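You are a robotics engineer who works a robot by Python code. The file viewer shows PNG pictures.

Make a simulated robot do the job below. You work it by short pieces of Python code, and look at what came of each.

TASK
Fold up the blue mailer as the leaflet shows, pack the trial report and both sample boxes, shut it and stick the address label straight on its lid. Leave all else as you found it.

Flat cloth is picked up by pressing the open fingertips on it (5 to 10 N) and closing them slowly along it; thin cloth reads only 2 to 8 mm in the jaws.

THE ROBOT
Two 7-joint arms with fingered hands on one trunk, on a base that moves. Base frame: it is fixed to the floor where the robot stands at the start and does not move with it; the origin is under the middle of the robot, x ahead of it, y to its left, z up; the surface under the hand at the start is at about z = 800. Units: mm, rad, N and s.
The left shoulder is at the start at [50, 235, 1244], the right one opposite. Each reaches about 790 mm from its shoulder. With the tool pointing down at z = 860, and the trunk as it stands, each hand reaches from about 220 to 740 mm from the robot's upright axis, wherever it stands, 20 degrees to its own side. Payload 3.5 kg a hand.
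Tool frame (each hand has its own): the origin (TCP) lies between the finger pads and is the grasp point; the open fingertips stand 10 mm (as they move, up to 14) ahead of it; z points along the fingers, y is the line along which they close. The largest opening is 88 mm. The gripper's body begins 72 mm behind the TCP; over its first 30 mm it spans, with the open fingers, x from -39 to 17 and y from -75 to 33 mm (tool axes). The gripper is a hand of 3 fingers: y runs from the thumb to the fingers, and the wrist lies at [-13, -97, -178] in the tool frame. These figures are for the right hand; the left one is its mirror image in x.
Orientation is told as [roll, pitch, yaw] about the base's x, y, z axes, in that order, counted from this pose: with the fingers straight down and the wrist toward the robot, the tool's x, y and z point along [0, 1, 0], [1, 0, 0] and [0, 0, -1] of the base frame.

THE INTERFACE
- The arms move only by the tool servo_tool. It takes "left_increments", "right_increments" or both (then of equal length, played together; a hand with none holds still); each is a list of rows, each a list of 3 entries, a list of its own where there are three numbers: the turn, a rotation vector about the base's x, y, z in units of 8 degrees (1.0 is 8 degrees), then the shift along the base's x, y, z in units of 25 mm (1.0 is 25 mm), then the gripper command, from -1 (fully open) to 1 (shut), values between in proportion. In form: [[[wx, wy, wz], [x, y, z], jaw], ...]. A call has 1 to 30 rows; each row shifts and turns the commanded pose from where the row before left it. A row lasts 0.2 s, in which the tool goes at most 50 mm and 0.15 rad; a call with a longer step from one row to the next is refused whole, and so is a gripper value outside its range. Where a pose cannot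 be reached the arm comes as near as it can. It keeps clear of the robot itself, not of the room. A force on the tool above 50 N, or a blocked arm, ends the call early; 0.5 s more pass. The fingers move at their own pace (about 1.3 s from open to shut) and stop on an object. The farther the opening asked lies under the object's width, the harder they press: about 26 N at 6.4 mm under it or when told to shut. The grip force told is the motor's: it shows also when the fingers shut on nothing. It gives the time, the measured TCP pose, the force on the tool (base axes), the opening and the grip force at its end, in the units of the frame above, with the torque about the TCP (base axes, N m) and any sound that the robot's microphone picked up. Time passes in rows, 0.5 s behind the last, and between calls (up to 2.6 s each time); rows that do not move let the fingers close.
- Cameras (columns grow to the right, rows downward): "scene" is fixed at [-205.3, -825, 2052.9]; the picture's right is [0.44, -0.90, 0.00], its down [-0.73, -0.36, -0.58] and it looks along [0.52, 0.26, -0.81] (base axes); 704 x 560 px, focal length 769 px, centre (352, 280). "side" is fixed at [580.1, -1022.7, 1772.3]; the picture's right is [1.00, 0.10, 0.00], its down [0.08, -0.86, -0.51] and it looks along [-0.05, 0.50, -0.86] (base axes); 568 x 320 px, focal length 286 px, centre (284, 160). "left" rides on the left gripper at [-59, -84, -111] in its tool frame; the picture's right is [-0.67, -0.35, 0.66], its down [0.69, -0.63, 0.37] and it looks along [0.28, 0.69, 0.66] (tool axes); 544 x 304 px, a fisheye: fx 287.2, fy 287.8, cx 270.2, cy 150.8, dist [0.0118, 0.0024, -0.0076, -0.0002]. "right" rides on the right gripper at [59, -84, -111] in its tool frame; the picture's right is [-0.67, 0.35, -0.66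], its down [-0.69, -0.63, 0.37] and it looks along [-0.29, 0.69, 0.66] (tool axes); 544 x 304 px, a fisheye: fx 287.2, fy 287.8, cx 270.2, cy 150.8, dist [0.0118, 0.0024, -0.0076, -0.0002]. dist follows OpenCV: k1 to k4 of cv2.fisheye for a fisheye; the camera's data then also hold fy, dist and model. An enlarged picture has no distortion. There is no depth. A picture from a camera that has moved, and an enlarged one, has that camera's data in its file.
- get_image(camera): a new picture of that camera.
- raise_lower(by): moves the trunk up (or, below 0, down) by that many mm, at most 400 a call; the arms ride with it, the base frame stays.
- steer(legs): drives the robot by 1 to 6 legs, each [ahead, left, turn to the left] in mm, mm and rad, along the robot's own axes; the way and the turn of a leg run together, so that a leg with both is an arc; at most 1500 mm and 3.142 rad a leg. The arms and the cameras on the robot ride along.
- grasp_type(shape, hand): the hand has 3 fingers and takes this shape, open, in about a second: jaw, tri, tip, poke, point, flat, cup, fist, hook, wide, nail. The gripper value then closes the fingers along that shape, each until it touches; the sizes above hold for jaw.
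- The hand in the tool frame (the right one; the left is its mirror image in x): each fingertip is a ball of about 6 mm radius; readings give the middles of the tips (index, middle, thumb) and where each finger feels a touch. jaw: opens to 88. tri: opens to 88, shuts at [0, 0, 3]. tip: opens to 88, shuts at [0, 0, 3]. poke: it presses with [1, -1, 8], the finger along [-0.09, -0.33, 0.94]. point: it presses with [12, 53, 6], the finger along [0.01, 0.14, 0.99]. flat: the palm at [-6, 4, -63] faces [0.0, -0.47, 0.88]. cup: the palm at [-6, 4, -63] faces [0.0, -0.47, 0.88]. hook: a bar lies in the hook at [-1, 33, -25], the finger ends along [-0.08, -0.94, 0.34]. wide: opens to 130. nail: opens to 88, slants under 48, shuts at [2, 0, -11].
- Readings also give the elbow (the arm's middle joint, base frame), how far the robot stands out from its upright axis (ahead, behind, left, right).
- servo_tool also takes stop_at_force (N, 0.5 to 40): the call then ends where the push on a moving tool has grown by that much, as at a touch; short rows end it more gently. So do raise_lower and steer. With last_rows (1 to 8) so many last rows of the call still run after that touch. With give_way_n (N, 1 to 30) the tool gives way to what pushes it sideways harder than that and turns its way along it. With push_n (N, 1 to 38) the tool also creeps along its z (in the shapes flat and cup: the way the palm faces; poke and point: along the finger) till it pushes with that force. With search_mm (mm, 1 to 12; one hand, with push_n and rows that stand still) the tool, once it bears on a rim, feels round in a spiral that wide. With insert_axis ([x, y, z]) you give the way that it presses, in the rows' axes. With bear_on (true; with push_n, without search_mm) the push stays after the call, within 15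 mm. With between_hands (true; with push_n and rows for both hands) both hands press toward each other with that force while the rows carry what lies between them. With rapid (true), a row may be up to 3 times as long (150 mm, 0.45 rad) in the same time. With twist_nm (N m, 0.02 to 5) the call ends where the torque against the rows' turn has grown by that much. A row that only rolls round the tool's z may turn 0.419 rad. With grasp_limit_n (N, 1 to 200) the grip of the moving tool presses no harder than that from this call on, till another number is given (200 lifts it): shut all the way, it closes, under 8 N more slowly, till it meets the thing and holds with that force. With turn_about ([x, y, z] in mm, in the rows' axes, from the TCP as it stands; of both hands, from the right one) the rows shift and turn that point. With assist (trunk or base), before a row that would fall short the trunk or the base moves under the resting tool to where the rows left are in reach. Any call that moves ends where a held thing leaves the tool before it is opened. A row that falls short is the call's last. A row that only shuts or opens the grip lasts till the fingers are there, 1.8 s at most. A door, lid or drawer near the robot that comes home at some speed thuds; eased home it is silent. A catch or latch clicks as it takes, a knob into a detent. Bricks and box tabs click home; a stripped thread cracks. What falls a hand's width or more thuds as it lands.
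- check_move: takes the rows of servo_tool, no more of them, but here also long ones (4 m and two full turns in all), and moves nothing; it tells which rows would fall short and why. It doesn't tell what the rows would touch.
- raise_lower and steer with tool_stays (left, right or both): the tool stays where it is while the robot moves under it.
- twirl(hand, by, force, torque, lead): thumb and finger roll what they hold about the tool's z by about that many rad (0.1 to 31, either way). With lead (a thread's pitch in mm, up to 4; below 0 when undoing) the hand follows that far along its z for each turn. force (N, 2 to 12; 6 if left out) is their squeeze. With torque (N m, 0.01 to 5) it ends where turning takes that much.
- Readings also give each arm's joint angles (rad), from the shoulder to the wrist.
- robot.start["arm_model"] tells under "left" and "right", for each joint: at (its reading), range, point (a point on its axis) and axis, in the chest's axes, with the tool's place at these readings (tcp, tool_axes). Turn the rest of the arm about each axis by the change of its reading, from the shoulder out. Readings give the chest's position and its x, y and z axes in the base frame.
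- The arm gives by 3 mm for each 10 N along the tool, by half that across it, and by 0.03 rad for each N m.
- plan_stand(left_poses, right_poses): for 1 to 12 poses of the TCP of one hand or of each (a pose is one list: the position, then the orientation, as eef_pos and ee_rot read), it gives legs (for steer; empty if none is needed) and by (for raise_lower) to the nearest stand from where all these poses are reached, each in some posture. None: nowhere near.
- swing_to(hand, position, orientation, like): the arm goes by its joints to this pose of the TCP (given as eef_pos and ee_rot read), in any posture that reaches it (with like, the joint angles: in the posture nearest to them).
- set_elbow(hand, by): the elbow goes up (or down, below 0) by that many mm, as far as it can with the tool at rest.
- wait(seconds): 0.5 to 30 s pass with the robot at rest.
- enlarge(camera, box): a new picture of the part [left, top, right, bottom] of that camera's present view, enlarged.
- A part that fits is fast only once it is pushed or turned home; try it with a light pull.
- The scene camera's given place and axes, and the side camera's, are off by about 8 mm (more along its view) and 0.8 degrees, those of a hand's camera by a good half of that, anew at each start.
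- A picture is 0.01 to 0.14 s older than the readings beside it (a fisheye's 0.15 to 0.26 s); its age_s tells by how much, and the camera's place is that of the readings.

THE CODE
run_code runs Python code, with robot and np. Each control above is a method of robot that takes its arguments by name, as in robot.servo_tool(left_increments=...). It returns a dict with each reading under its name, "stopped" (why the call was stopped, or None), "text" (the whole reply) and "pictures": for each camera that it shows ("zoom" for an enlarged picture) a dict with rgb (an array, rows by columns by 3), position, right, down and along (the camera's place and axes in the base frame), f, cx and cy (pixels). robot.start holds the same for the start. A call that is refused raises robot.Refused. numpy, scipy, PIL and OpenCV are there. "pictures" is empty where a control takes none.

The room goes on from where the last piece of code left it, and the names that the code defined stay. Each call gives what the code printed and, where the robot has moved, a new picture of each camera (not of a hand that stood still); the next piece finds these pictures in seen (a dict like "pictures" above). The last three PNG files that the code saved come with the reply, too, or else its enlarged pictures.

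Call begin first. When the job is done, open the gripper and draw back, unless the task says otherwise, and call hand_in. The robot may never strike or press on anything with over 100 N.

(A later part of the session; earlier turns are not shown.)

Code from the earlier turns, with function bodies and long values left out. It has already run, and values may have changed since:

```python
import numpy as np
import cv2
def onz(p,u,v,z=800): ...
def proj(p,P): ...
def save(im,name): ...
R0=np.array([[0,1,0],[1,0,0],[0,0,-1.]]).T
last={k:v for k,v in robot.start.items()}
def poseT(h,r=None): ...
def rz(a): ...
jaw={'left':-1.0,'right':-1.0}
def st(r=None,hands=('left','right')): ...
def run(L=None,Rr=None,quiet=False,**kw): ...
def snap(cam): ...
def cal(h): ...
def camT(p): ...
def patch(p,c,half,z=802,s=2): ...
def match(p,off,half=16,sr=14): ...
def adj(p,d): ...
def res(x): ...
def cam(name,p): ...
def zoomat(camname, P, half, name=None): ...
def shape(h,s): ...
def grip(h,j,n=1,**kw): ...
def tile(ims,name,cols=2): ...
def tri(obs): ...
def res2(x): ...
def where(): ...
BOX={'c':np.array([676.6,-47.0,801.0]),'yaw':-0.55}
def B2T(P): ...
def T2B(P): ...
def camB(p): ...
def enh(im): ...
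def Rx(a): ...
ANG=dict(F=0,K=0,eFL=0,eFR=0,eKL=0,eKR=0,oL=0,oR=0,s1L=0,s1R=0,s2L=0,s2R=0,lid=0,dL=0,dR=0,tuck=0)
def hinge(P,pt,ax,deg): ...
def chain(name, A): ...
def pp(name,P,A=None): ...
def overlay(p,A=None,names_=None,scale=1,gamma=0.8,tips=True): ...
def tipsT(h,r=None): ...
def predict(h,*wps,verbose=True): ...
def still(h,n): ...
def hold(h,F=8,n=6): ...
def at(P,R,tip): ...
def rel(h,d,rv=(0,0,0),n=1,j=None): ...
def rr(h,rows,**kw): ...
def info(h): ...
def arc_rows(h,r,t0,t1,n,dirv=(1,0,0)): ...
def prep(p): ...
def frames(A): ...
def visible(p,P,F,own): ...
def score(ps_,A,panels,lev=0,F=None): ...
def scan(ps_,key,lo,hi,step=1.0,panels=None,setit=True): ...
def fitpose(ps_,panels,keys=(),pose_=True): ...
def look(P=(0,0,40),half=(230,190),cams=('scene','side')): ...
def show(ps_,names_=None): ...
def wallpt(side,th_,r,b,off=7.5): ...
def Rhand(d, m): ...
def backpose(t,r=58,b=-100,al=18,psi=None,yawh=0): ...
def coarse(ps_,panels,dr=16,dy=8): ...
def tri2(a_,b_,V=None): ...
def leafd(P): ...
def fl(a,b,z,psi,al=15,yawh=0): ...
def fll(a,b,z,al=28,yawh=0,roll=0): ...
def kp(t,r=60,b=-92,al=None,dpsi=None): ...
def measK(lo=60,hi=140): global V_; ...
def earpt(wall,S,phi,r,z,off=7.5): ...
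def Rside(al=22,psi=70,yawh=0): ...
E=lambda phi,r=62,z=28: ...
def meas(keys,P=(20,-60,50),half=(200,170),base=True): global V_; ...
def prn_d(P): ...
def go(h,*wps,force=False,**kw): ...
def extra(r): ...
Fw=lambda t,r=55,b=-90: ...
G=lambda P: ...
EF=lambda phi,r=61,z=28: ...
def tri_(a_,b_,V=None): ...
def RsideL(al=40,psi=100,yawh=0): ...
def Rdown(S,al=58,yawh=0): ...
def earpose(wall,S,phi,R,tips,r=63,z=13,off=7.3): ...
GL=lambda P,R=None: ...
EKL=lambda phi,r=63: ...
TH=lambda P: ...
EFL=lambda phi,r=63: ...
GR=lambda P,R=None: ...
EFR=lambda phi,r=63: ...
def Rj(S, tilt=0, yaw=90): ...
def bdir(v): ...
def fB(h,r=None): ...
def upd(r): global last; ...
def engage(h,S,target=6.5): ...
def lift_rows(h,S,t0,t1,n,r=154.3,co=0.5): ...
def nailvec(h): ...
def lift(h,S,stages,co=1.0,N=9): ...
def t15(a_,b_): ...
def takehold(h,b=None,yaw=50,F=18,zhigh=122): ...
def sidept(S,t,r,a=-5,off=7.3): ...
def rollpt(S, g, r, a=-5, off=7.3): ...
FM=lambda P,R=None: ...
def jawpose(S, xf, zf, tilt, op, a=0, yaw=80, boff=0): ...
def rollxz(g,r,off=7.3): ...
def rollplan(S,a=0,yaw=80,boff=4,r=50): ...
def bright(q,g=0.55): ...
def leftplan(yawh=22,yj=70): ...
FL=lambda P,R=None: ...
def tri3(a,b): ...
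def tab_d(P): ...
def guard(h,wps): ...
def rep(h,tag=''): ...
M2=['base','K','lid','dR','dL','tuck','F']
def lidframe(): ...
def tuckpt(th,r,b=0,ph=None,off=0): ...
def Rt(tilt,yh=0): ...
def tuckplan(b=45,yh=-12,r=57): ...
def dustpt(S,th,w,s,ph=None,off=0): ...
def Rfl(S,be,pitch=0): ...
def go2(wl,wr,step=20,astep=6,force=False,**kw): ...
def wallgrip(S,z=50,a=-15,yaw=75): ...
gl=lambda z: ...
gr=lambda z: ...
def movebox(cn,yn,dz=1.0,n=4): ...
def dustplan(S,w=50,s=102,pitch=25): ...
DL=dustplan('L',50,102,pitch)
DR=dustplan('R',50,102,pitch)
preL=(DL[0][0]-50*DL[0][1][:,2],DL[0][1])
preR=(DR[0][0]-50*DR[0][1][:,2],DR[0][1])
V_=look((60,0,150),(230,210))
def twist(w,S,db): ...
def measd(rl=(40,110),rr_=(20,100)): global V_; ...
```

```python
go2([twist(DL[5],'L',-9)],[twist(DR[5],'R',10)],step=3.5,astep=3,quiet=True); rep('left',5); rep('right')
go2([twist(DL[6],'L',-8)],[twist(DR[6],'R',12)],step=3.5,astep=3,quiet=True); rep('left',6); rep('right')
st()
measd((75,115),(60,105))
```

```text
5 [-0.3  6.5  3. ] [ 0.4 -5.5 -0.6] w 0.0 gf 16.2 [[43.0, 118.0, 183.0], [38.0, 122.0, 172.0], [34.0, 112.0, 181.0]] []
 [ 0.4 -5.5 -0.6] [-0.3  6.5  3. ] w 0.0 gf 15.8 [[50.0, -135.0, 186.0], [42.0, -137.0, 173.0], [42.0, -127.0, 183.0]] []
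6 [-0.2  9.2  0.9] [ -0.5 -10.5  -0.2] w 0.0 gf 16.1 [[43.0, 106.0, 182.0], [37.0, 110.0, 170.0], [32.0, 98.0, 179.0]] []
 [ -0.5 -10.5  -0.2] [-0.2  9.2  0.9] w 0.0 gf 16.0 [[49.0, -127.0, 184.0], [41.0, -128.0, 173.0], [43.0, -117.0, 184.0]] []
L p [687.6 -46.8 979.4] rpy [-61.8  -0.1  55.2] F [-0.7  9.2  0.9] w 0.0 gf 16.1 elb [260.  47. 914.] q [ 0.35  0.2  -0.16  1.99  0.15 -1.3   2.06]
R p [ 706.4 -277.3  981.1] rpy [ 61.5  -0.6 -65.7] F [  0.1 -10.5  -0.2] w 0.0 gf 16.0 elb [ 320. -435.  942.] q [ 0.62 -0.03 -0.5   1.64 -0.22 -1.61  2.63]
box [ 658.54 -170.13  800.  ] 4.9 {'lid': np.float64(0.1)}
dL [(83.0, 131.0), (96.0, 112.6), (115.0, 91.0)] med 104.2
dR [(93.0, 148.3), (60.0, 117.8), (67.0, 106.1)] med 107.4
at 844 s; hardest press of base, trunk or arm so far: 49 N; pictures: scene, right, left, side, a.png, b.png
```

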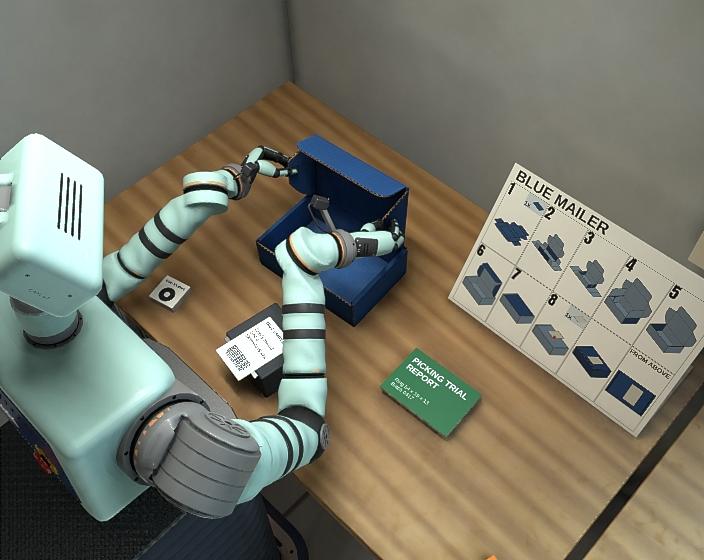

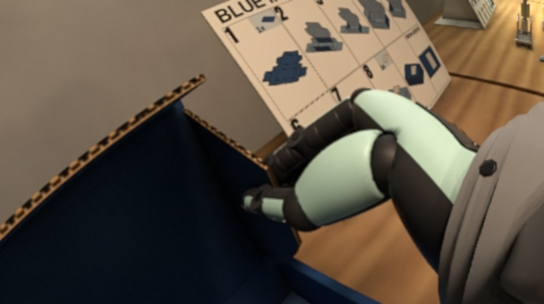

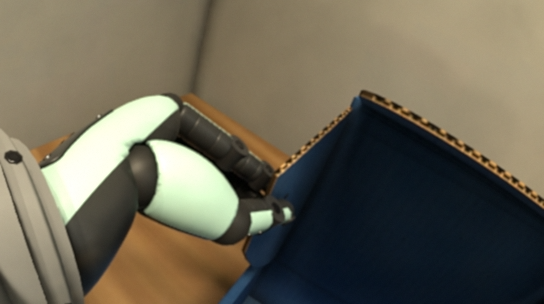

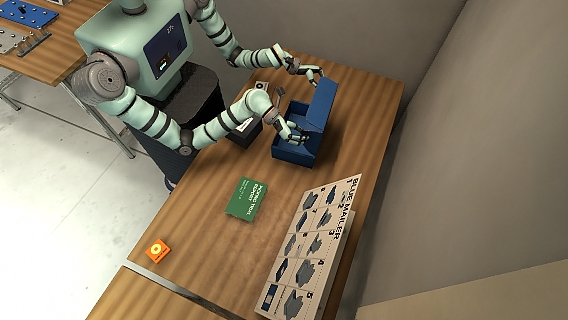

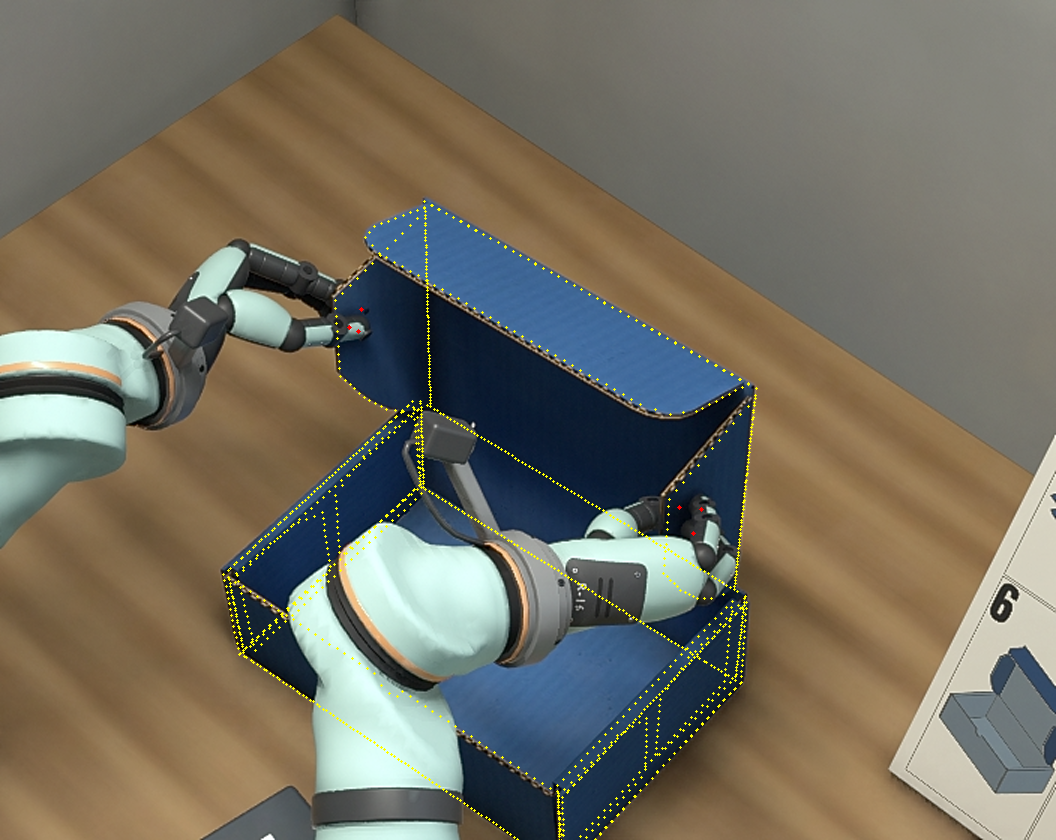

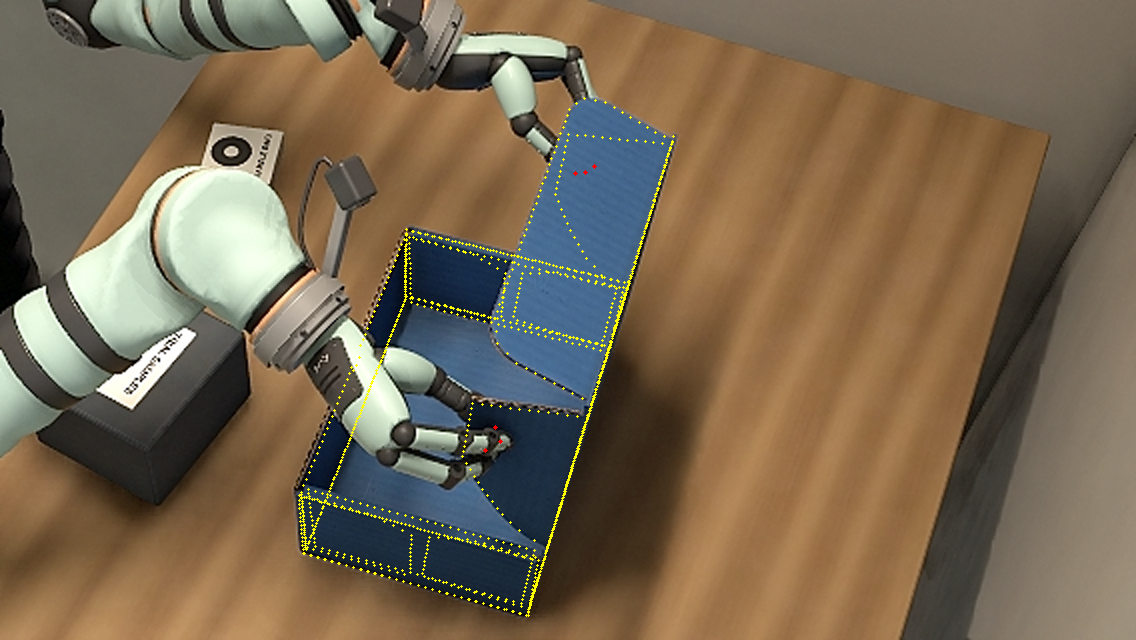

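```python
go2([DL[5],DL[4]],[DR[5],DR[4]],step=4,astep=3,quiet=True); rep('left'); rep('right')
jaw['left']=jaw['right']=0.1
run(L=still('left',3),Rr=still('right',3),quiet=True); rep('left'); rep('right')
outL=(DL[4][0]+bdir([-40,35,15]),DL[3][1]); outR=(DR[4][0]+bdir([-40,-35,15]),DR[3][1])
go2([outL,(B2T([-30,215,215]),Rfl('L',20,50))],[outR,(B2T([-30,-215,215]),Rfl('R',20,50))],step=15,astep=5)
measd((40,90),(40,90))
```

```text
[ 0.   2.7 -0.7] [-0.5 -2.9 -0.8] w 0.0 gf 16.1 [[52.0, 136.0, 184.0], [46.0, 141.0, 171.0], [42.0, 130.0, 179.0]] []
 [-0.5 -2.9 -0.8] [ 0.   2.7 -0.7] w 0.0 gf 15.5 [[54.0, -127.0, 185.0], [46.0, -131.0, 173.0], [44.0, -120.0, 183.0]] []
 [ 0.   0.9 -0. ] [ 0.  -0.9 -0.2] w 39.9 gf 0.0 [[68.0, 153.0, 185.0], [63.0, 157.0, 173.0], [31.0, 114.0, 180.0]] []
 [ 0.  -0.9 -0.2] [ 0.   0.9 -0. ] w 39.1 gf 0.1 [[67.0, -144.0, 183.0], [61.0, -147.0, 171.0], [31.0, -105.0, 180.0]] []
L p [ 609.1   42.5 1014.9] rpy [-40.2   0.2  24.6] F [0.3 0.1 0.2] w 39.9 gf 0.0 elb [ 239.  240. 1023.] q [ 0.3   0.93 -0.    2.13  1.23 -1.4   1.66]
R p [ 646.6 -385.  1014.6] rpy [ 40.3   0.3 -15.2] F [-0.4 -0.5  0. ] w 39.1 gf 0.0 elb [ 331. -679. 1052.] q [ 0.7   0.89 -0.48  2.01  1.13 -1.32  1.81]
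box [ 662.32 -162.97  800.  ] 4.58 {'lid': np.float64(-0.2)}
dL [(58.0, 161.2), (67.0, 143.8)] med 123.8
dR [(59.0, 206.0), (80.0, 122.2), (84.0, 121.3)] med 125.3
at 852 s; hardest press of base, trunk or arm so far: 49 N; pictures: scene, right, left, side, a.png, b.png
```

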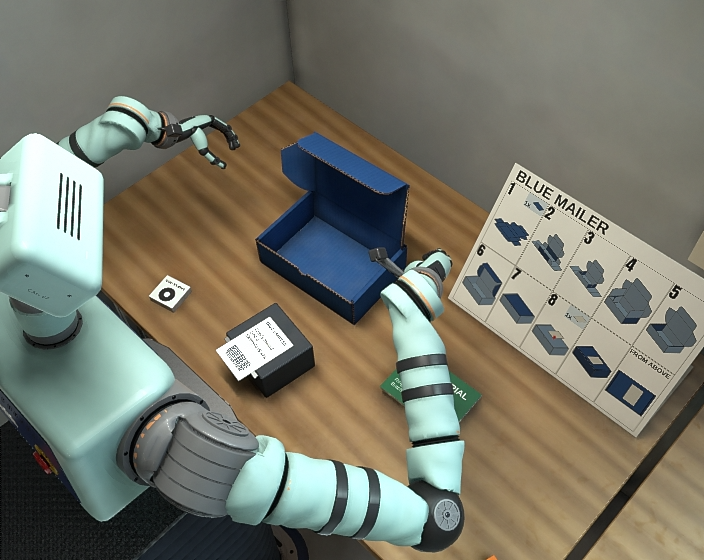

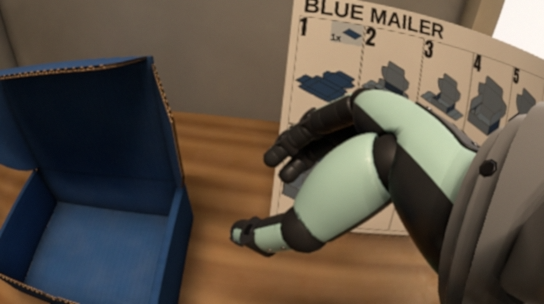

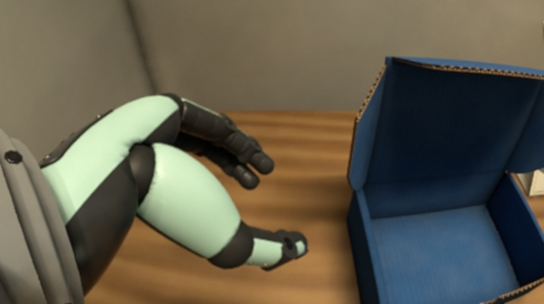

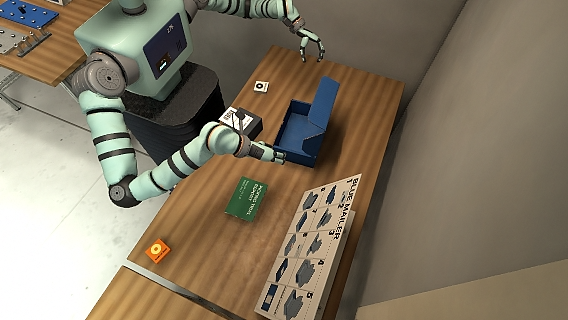

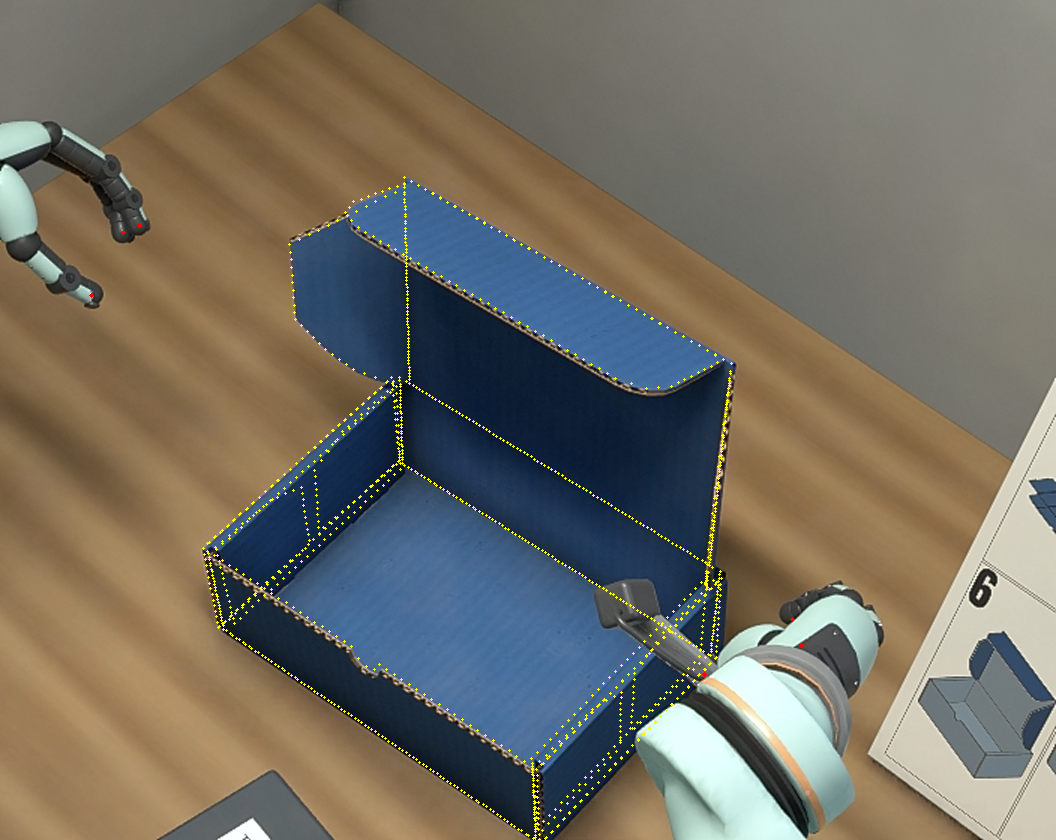

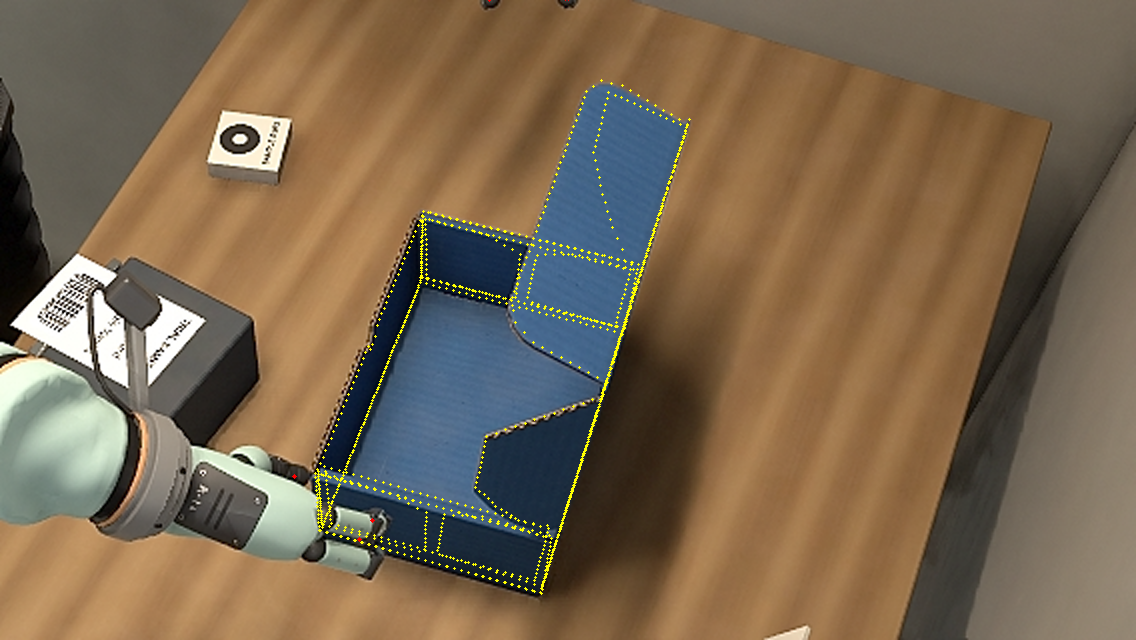

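```python
qa=zoomat('scene',B2T([0,114,10]),70); qb=zoomat('left',B2T([0,-114,10]),90); qc=zoomat('right',B2T([0,114,10]),90)
save(bright(qa,0.7),'a.png'); save(bright(qb),'b.png'); save(bright(qc),'c.png')
```

```text
at 852 s; hardest press of base, trunk or arm so far: 49 N; pictures: a.png, b.png, c.png
```

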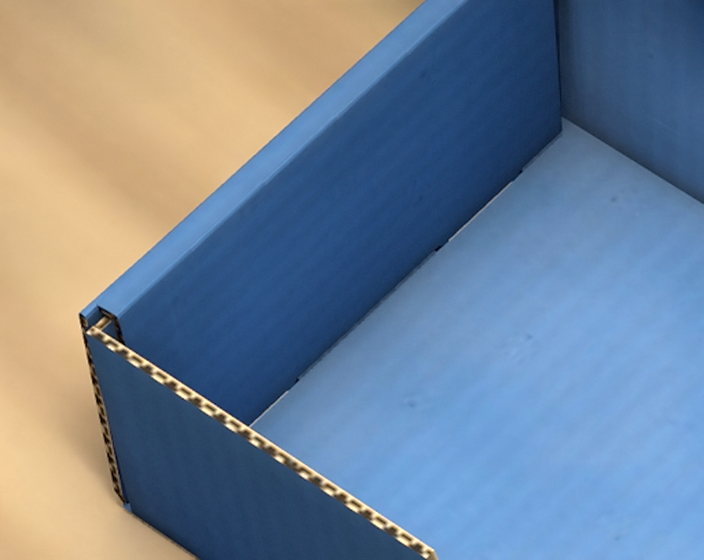

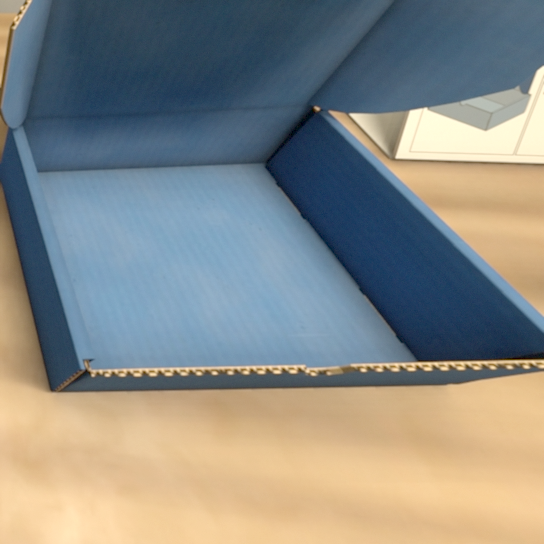

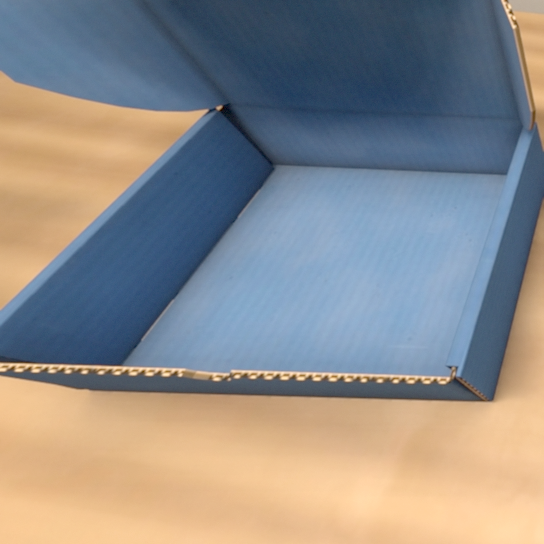

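```python
Rg=rz(3)@R0
w=[(np.array([590,-470,1000.]),Rg)]
print(guard('right',w+[(np.array([578,-494,800.]),Rg)])); predict('right',*w,(np.array([578,-494,800.]),Rg))
go('right',w[0],step=20,astep=6)
shape('right','wide')
Prep=np.array([578,-494,810.])
qs=zoomat('scene',Prep,105,'a.png'); qd=zoomat('side',Prep,105); save(cv2.resize(qd['rgb'],None,fx=2,fy=2,interpolation=cv2.INTER_CUBIC),'b.png'); qr=zoomat('right',Prep,110,'c.png')
```

```text
[]
right err 0.000 elbow [ 328. -715. 1128.] wrist [ 493. -485. 1180.] q [ 0.83  1.16 -0.64  2.15  1.39 -1.69  1.5 ]
right err 0.000 elbow [ 271. -699. 1029.] wrist [ 481. -509.  980.] q [ 0.46  0.97 -0.76  1.89  0.76 -1.2   1.27]
R p [ 589.8 -471.7  999.6] rpy [0.  0.2 3.3] F [0.1 0.  0.6] w 39.1 gf 0.0 elb [ 327. -719. 1129.] q [ 0.84  1.16 -0.64  2.15  1.39 -1.68  1.49]
right wide [[4.7, 70.6, -10.1], [-9.7, 68.7, -10.1], [-1.6, -68.9, -11.4]] 127.2
at 855 s; hardest press of base, trunk or arm so far: 49 N; pictures: scene, right, side, a.png, b.png, c.png
```

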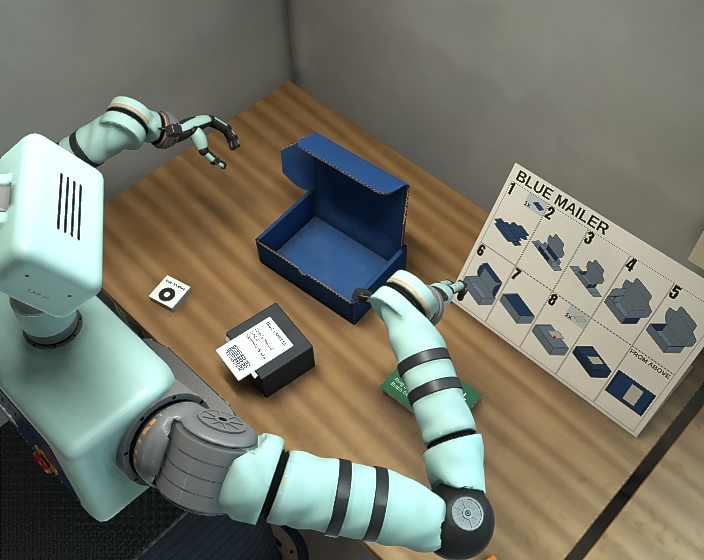

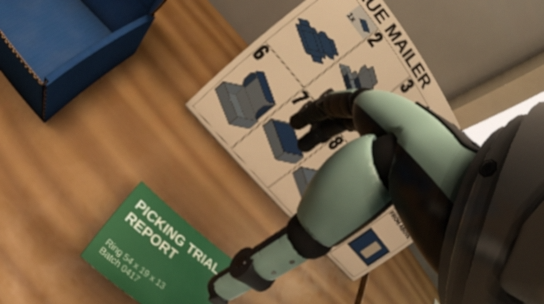

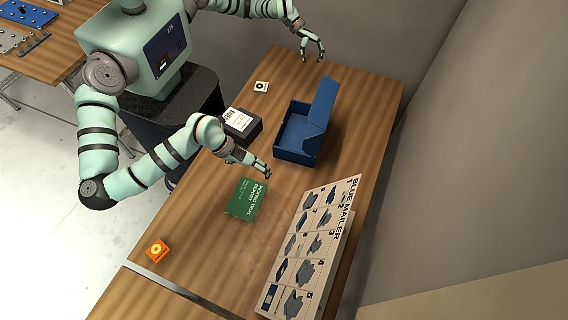

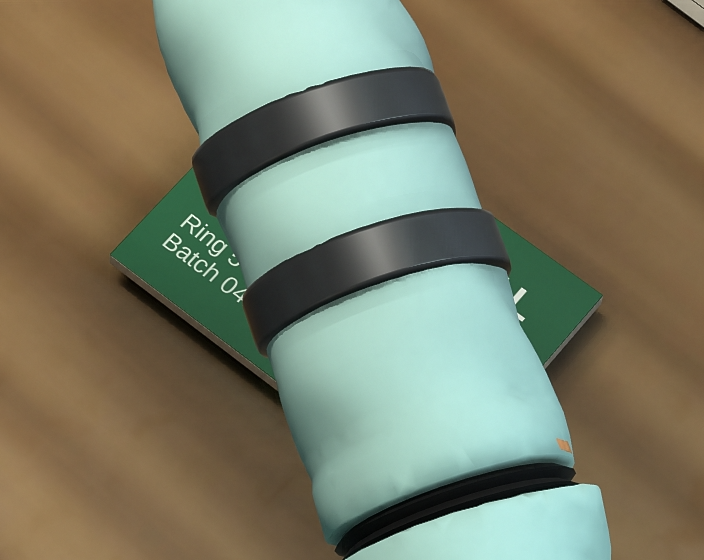

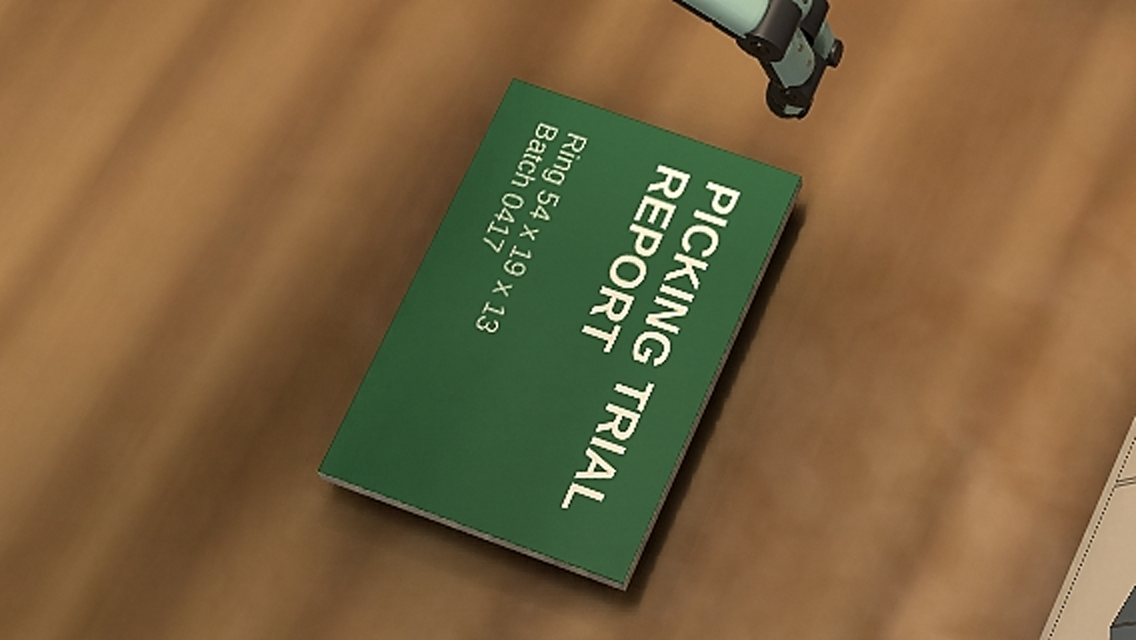

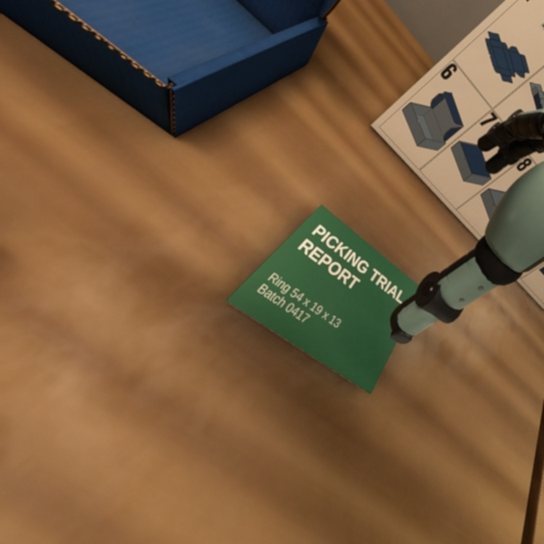

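```python
h2=lambda p:(p[0]/2-.25,p[1]/2-.25)
print('FL',tri([(qs,(111,254)),(qd,h2((514,79)))]),tri([(qs,(111,254)),(qd,h2((514,79))),(qr,(228,301))]))
print('BR',tri([(qs,(602,296)),(qd,h2((626,582)))]))
print('BL',tri([(qr,(321,205)),(qd,h2((802,177)))]))
print('FR',tri([(qr,(371,392)),(qd,h2((318,471)))]))
print('bottom FL',onz(qs,112,267,800) if True else 0)
for z in (808,810,812): print(z,[np.round(onz(qd,*h2(p),z)[:2],1).tolist() for p in ((514,79),(802,177),(626,582),(318,471))],np.round(onz(qs,111,254,z),1))
```

```text
FL (array([ 521.9, -423.6,  818.7]), [0.3, 0.3]) (array([ 521.7, -424.5,  819.9]), [0.8, 0.5, 0.8])
BR (array([ 632.5, -566. ,  817.3]), [0.0, 0.0])
BL (array([ 626.1, -419.5,  817.6]), [0.3, 0.3])
FR (array([ 527.9, -571.3,  819.2]), [0.4, 0.4])
bottom FL [ 525.53 -420.87  800.  ]
808 [[518.2, -419.7], [624.0, -415.3], [630.4, -563.6], [523.8, -568.8]] [ 526.2 -419.7  808. ]
810 [[518.9, -420.5], [624.4, -416.2], [630.8, -564.1], [524.5, -569.2]] [ 525.4 -420.3  810. ]
812 [[519.6, -421.3], [624.9, -417.0], [631.3, -564.6], [525.2, -569.7]] [ 524.6 -421.   812. ]
at 855 s; hardest press of base, trunk or arm so far: 49 N; pictures: none, as the robot has not moved
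```

```python
w=[(np.array([560,-470,880.]),Rg)]
go('right',w[0],step=20,astep=6)
qr=zoomat('right',np.array([540,-470,808.]),70); save(bright(qr,0.7),'a.png')
qd=zoomat('side',np.array([578,-568,808.]),70); save(bright({'rgb':cv2.resize(qd['rgb'],None,fx=2,fy=2,interpolation=cv2.INTER_CUBIC)},0.6),'b.png')
ql=zoomat('left',np.array([578,-440,808.]),90); save(bright(ql,0.7),'c.png')
```

```text
R p [ 559.1 -471.3  881.2] rpy [0.  0.1 3.2] F [-0.7  0.2  0.3] w 129.0 gf 0.0 elb [ 286. -714. 1066.] q [ 0.56  1.07 -0.74  2.15  0.97 -1.47  1.46]
at 857 s; hardest press of base, trunk or arm so far: 49 N; pictures: scene, right, side, a.png, b.png, c.png
```

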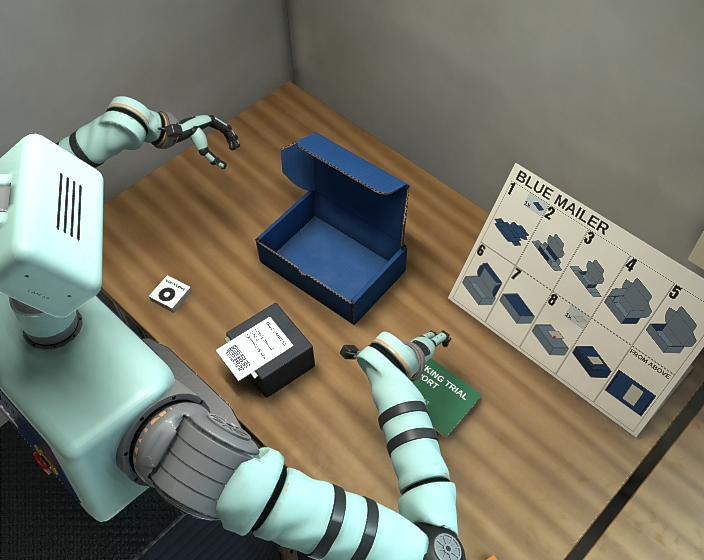

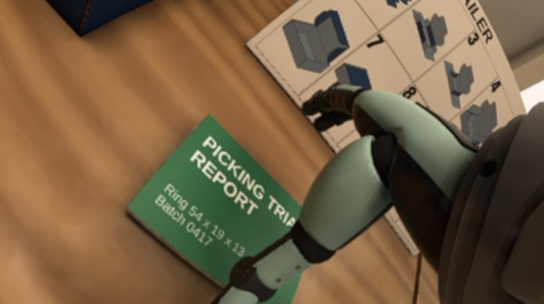

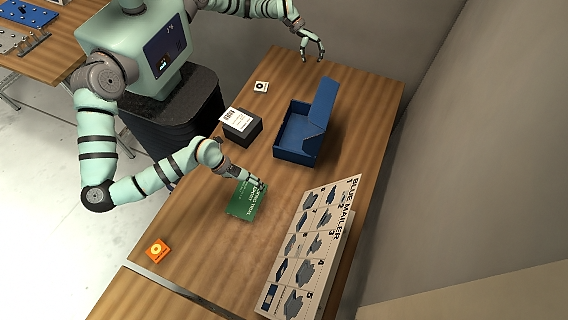

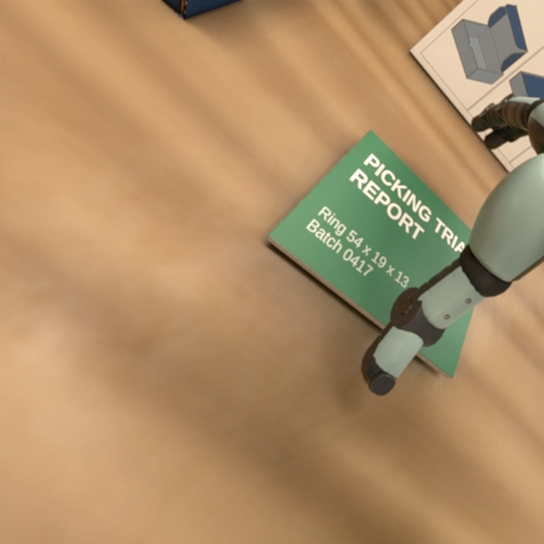

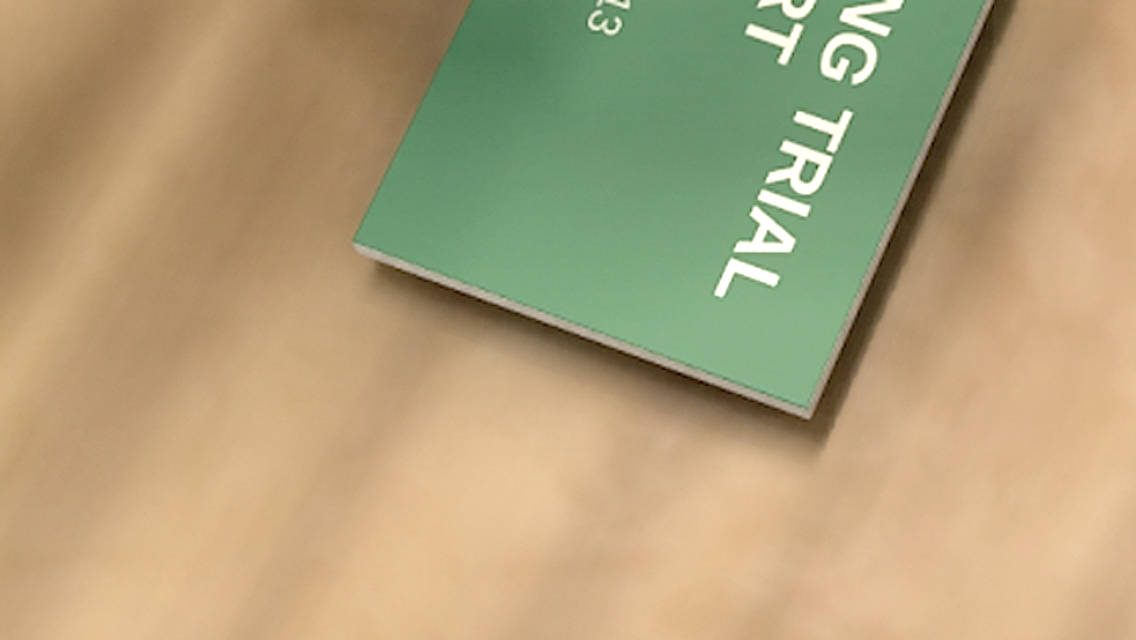

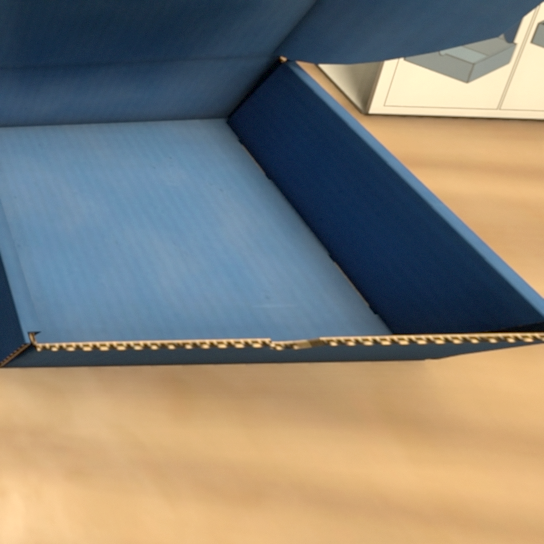

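```python
Crep=np.array([577.1,-495.2]); Rg=rz(2.6)@R0
go('right',(np.array([*Crep,860.])+[0,1.5,0],Rg),step=15,quiet=True)
for j in (-0.6,-0.8):
    r=grip('right',j,n=2,quiet=True); print(j,r['right_grip_width'],r['right_fingertips'])
print(np.round(tipsT('right'),1))
qr=zoomat('right',np.array([577,-495,815.]),90); 
im=qr['rgb'].copy()
for P in tipsT('right'):
    for z in (P[2],815): 
        c=proj(qr,np.array([P[0],P[1],z])); cv2.circle(im,(int(c[0]),int(c[1])),3,(255,0,0),-1)
for P in ((521.8,-424),(626.1,-419.5),(632.5,-566),(527.9,-571.3)):
    c=proj(qr,np.array([*P,818.])); cv2.circle(im,(int(c[0]),int(c[1])),2,(255,255,0),-1)
save(im,'a.png')
```

```text
-0.6 101.9 [[5.7, 56.7, -2.1], [-9.1, 57.6, -0.7], [-0.2, -56.3, -2.4]]
-0.8 116.9 [[4.4, 63.7, -7.2], [-8.8, 64.7, -6.1], [-0.7, -64.2, -7.9]]
[[ 639.3 -485.1  868.3]
 [ 640.9 -498.2  867.2]
 [ 511.8 -496.3  869.2]]
at 860 s; hardest press of base, trunk or arm so far: 49 N; pictures: scene, right, side, a.png
```

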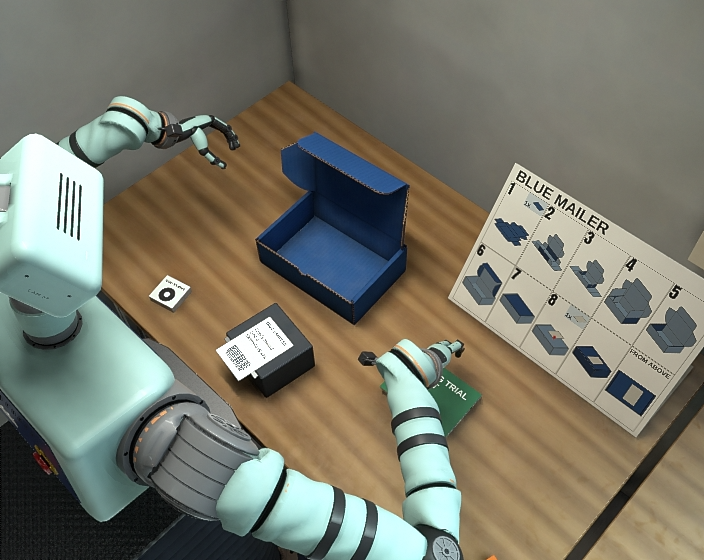

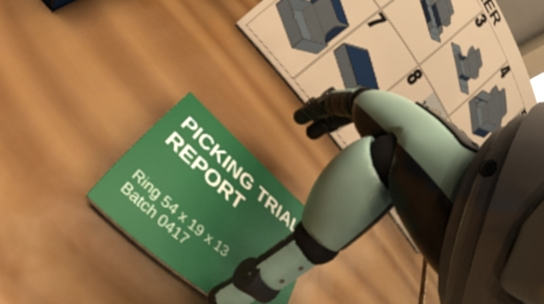

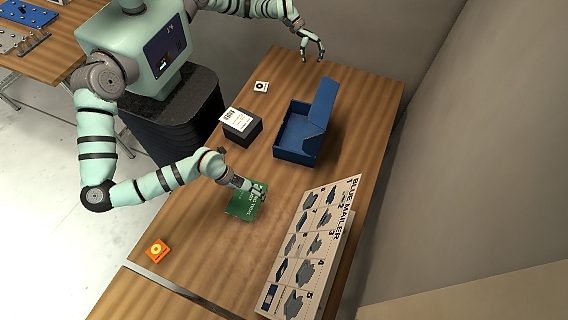

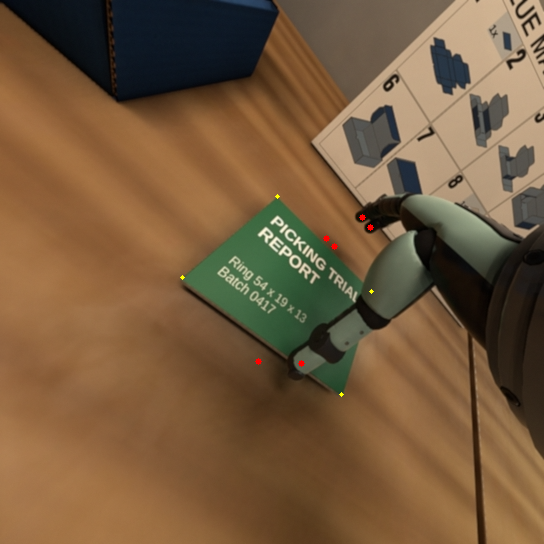

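```python
go('right',(np.array([577.6,-493.3,830.]),Rg,-0.92),step=10,quiet=True)
go('right',(np.array([577.6,-493.3,810.0]),Rg),step=4,stop_at_force=4,quiet=True); print(np.round(tipsT('right'),1),last['stopped'])
r=grip('right',-0.45,n=4,grasp_limit_n=15); print(np.round(tipsT('right'),1))
p,R=poseT('right')
r=go('right',(p+[0,0,30],R),step=5); print(np.round(tipsT('right'),1))
qr=zoomat('right',np.array([577,-495,835.]),90,'a.png'); qd=zoomat('side',np.array([577,-495,830.]),120); save(cv2.resize(qd['rgb'],None,fx=2,fy=2,interpolation=cv2.INTER_CUBIC),'b.png')
```

```text
[[ 643.1 -486.   819.5]
 [ 644.1 -500.1  818.9]
 [ 506.8 -496.9  820.3]] None
R p [ 575.3 -493.   810.8] rpy [0.  0.1 2.8] F [ 0.3 -0.9  2.3] w 100.5 gf 15.3 elb [ 270. -707. 1038.] q [ 0.48  1.   -0.78  1.93  0.79 -1.23  1.3 ]
  > right_touch: [[6.8, 49.5, -7.1], [-8.5, 50.3, 0.3], [0.5, -55.6, -6.5]]
[[ 630.  -485.4  811.8]
 [ 629.5 -498.6  810.2]
 [ 516.1 -495.8  814.1]]
R p [ 576.2 -493.4  840. ] rpy [-0.1  0.1  2.8] F [-0.2  0.4 -0.7] w 99.7 gf 14.8 elb [ 277. -714. 1053.] q [ 0.51  1.04 -0.74  2.    0.87 -1.3   1.33]
  > right_touch: [[6.0, 50.2, -6.2], [-9.3, 50.0, -0.2], [0.1, -54.8, -6.4]]
[[ 629.8 -484.9  839.8]
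 [ 630.  -500.1  839. ]
 [ 516.6 -496.3  845.1]]
at 866 s; hardest press of base, trunk or arm so far: 49 N; pictures: scene, right, side, a.png, b.png
```

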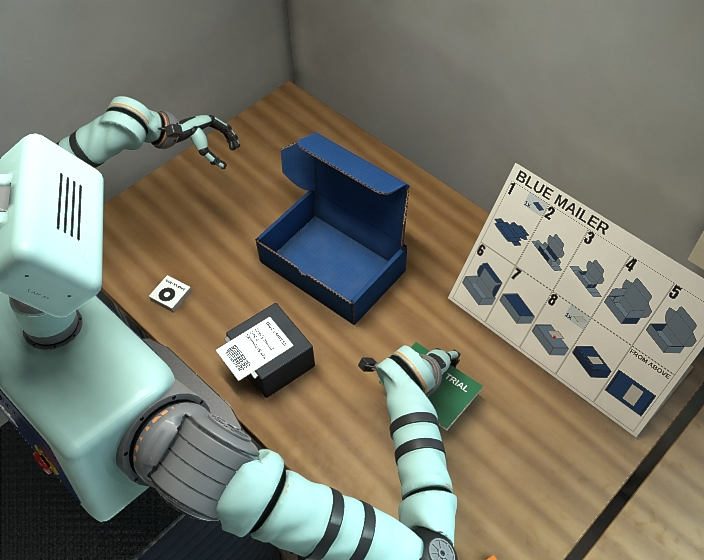

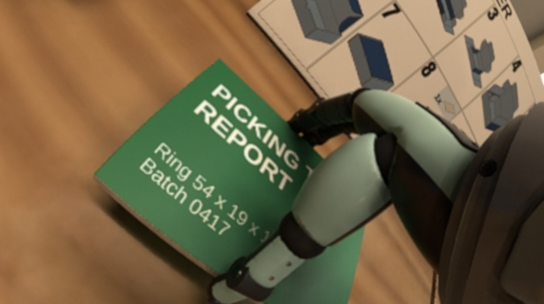

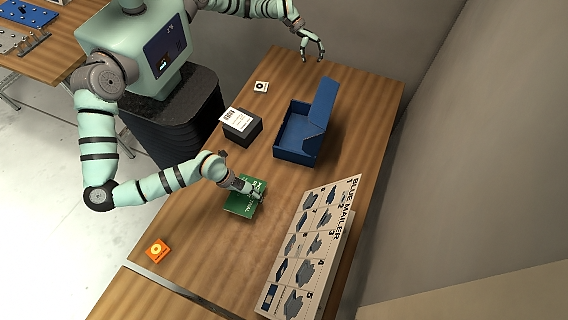

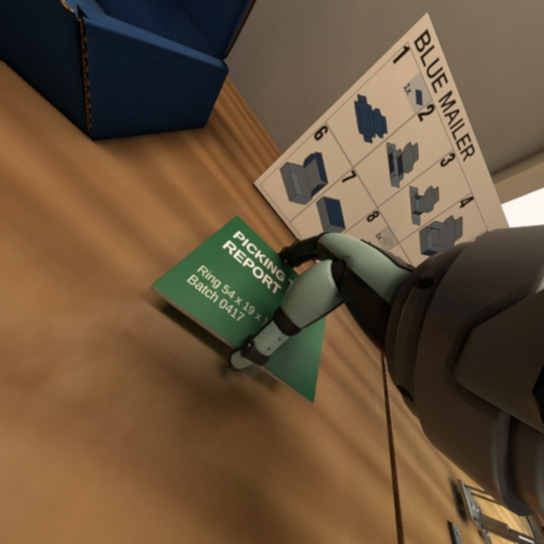

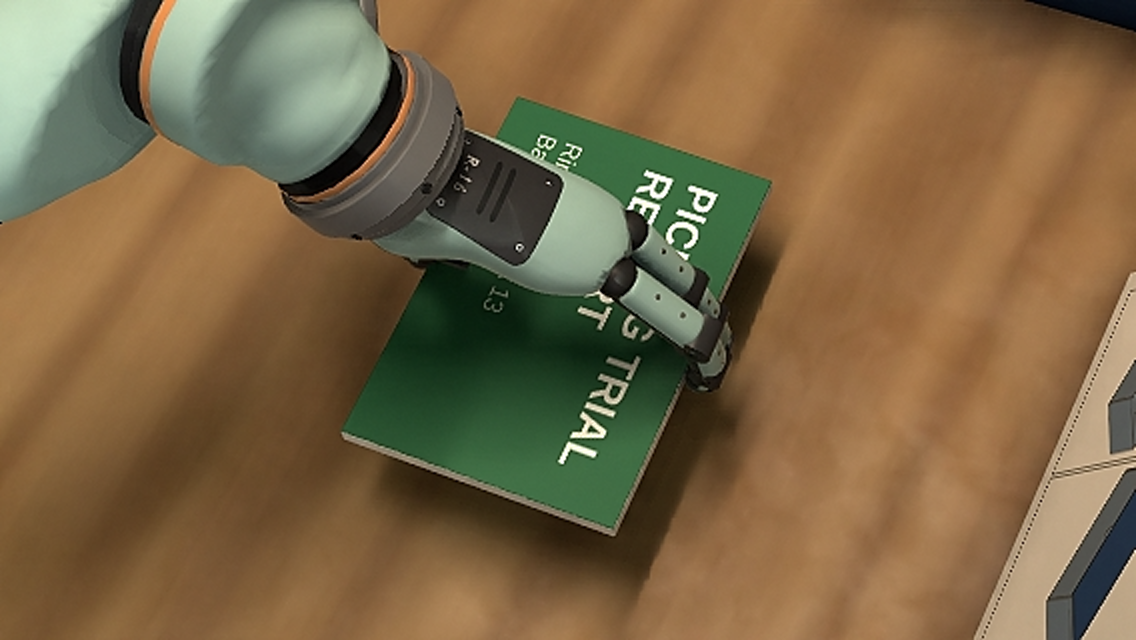

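```python
Rb=rz(BOX['yaw'])@R0
p,R=poseT('right')
wps=[(p+[0,0,70],R),(B2T([-52,-200,112]),Rb),(B2T([-52,0,112]),Rb),(B2T([3,0,105]),Rb)]
print(guard('right',wps+[(B2T([3,0,9]),Rb)])); predict('right',*wps,(B2T([3,0,9]),Rb))
go('right',*wps,step=16,astep=3); info('right')
V_=look((0,0,80),(190,180)); show(V_)
```

```text
[]
right err 0.000 elbow [ 290. -724. 1088.] wrist [ 480. -508. 1090.] q [ 0.6   1.14 -0.68  2.12  1.09 -1.45  1.39]
right err 0.000 elbow [ 380. -626. 1052.] wrist [ 530. -385. 1092.] q [ 0.87  0.74 -0.84  1.89  1.06 -1.69  1.53]
right err 0.000 elbow [ 427. -455. 1046.] wrist [ 514. -185. 1092.] q [ 1.1   0.2  -1.    1.54  0.98 -1.9   1.81]
right err 0.000 elbow [ 437. -436. 1068.] wrist [ 569. -181. 1085.] q [ 1.19  0.16 -1.    1.26  0.93 -1.66  1.62]
right err 0.000 elbow [ 418. -420. 1040.] wrist [ 569. -181.  989.] q [ 1.11  0.09 -1.12  1.04  0.74 -1.35  1.56]
R p [ 625.3 -366.   912.1] rpy [-0.1 -0.1  4.1] F [ 0.1 -0.8 -0.6] w 90.9 gf 0.1 elb [ 377. -629. 1049.] q [ 0.87  0.74 -0.83  1.9   1.05 -1.71  1.54]
STOPPED stopped in row 16 (right hand): the held thing left the tool; the commanded pose is now the measured one
Traceback (most recent call last):
  File "code139", line 5, in <module>
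    go('right',*wps,step=16,astep=3); info('right')
    ~~^^^^^^^^^^^^^^^^^^^^^^^^^^^^^^
  File "code56", line 29, in go
    raise RuntimeError('stopped')
RuntimeError: stopped
at 870 s; hardest press of base, trunk or arm so far: 49 N; pictures: scene, right, side
```

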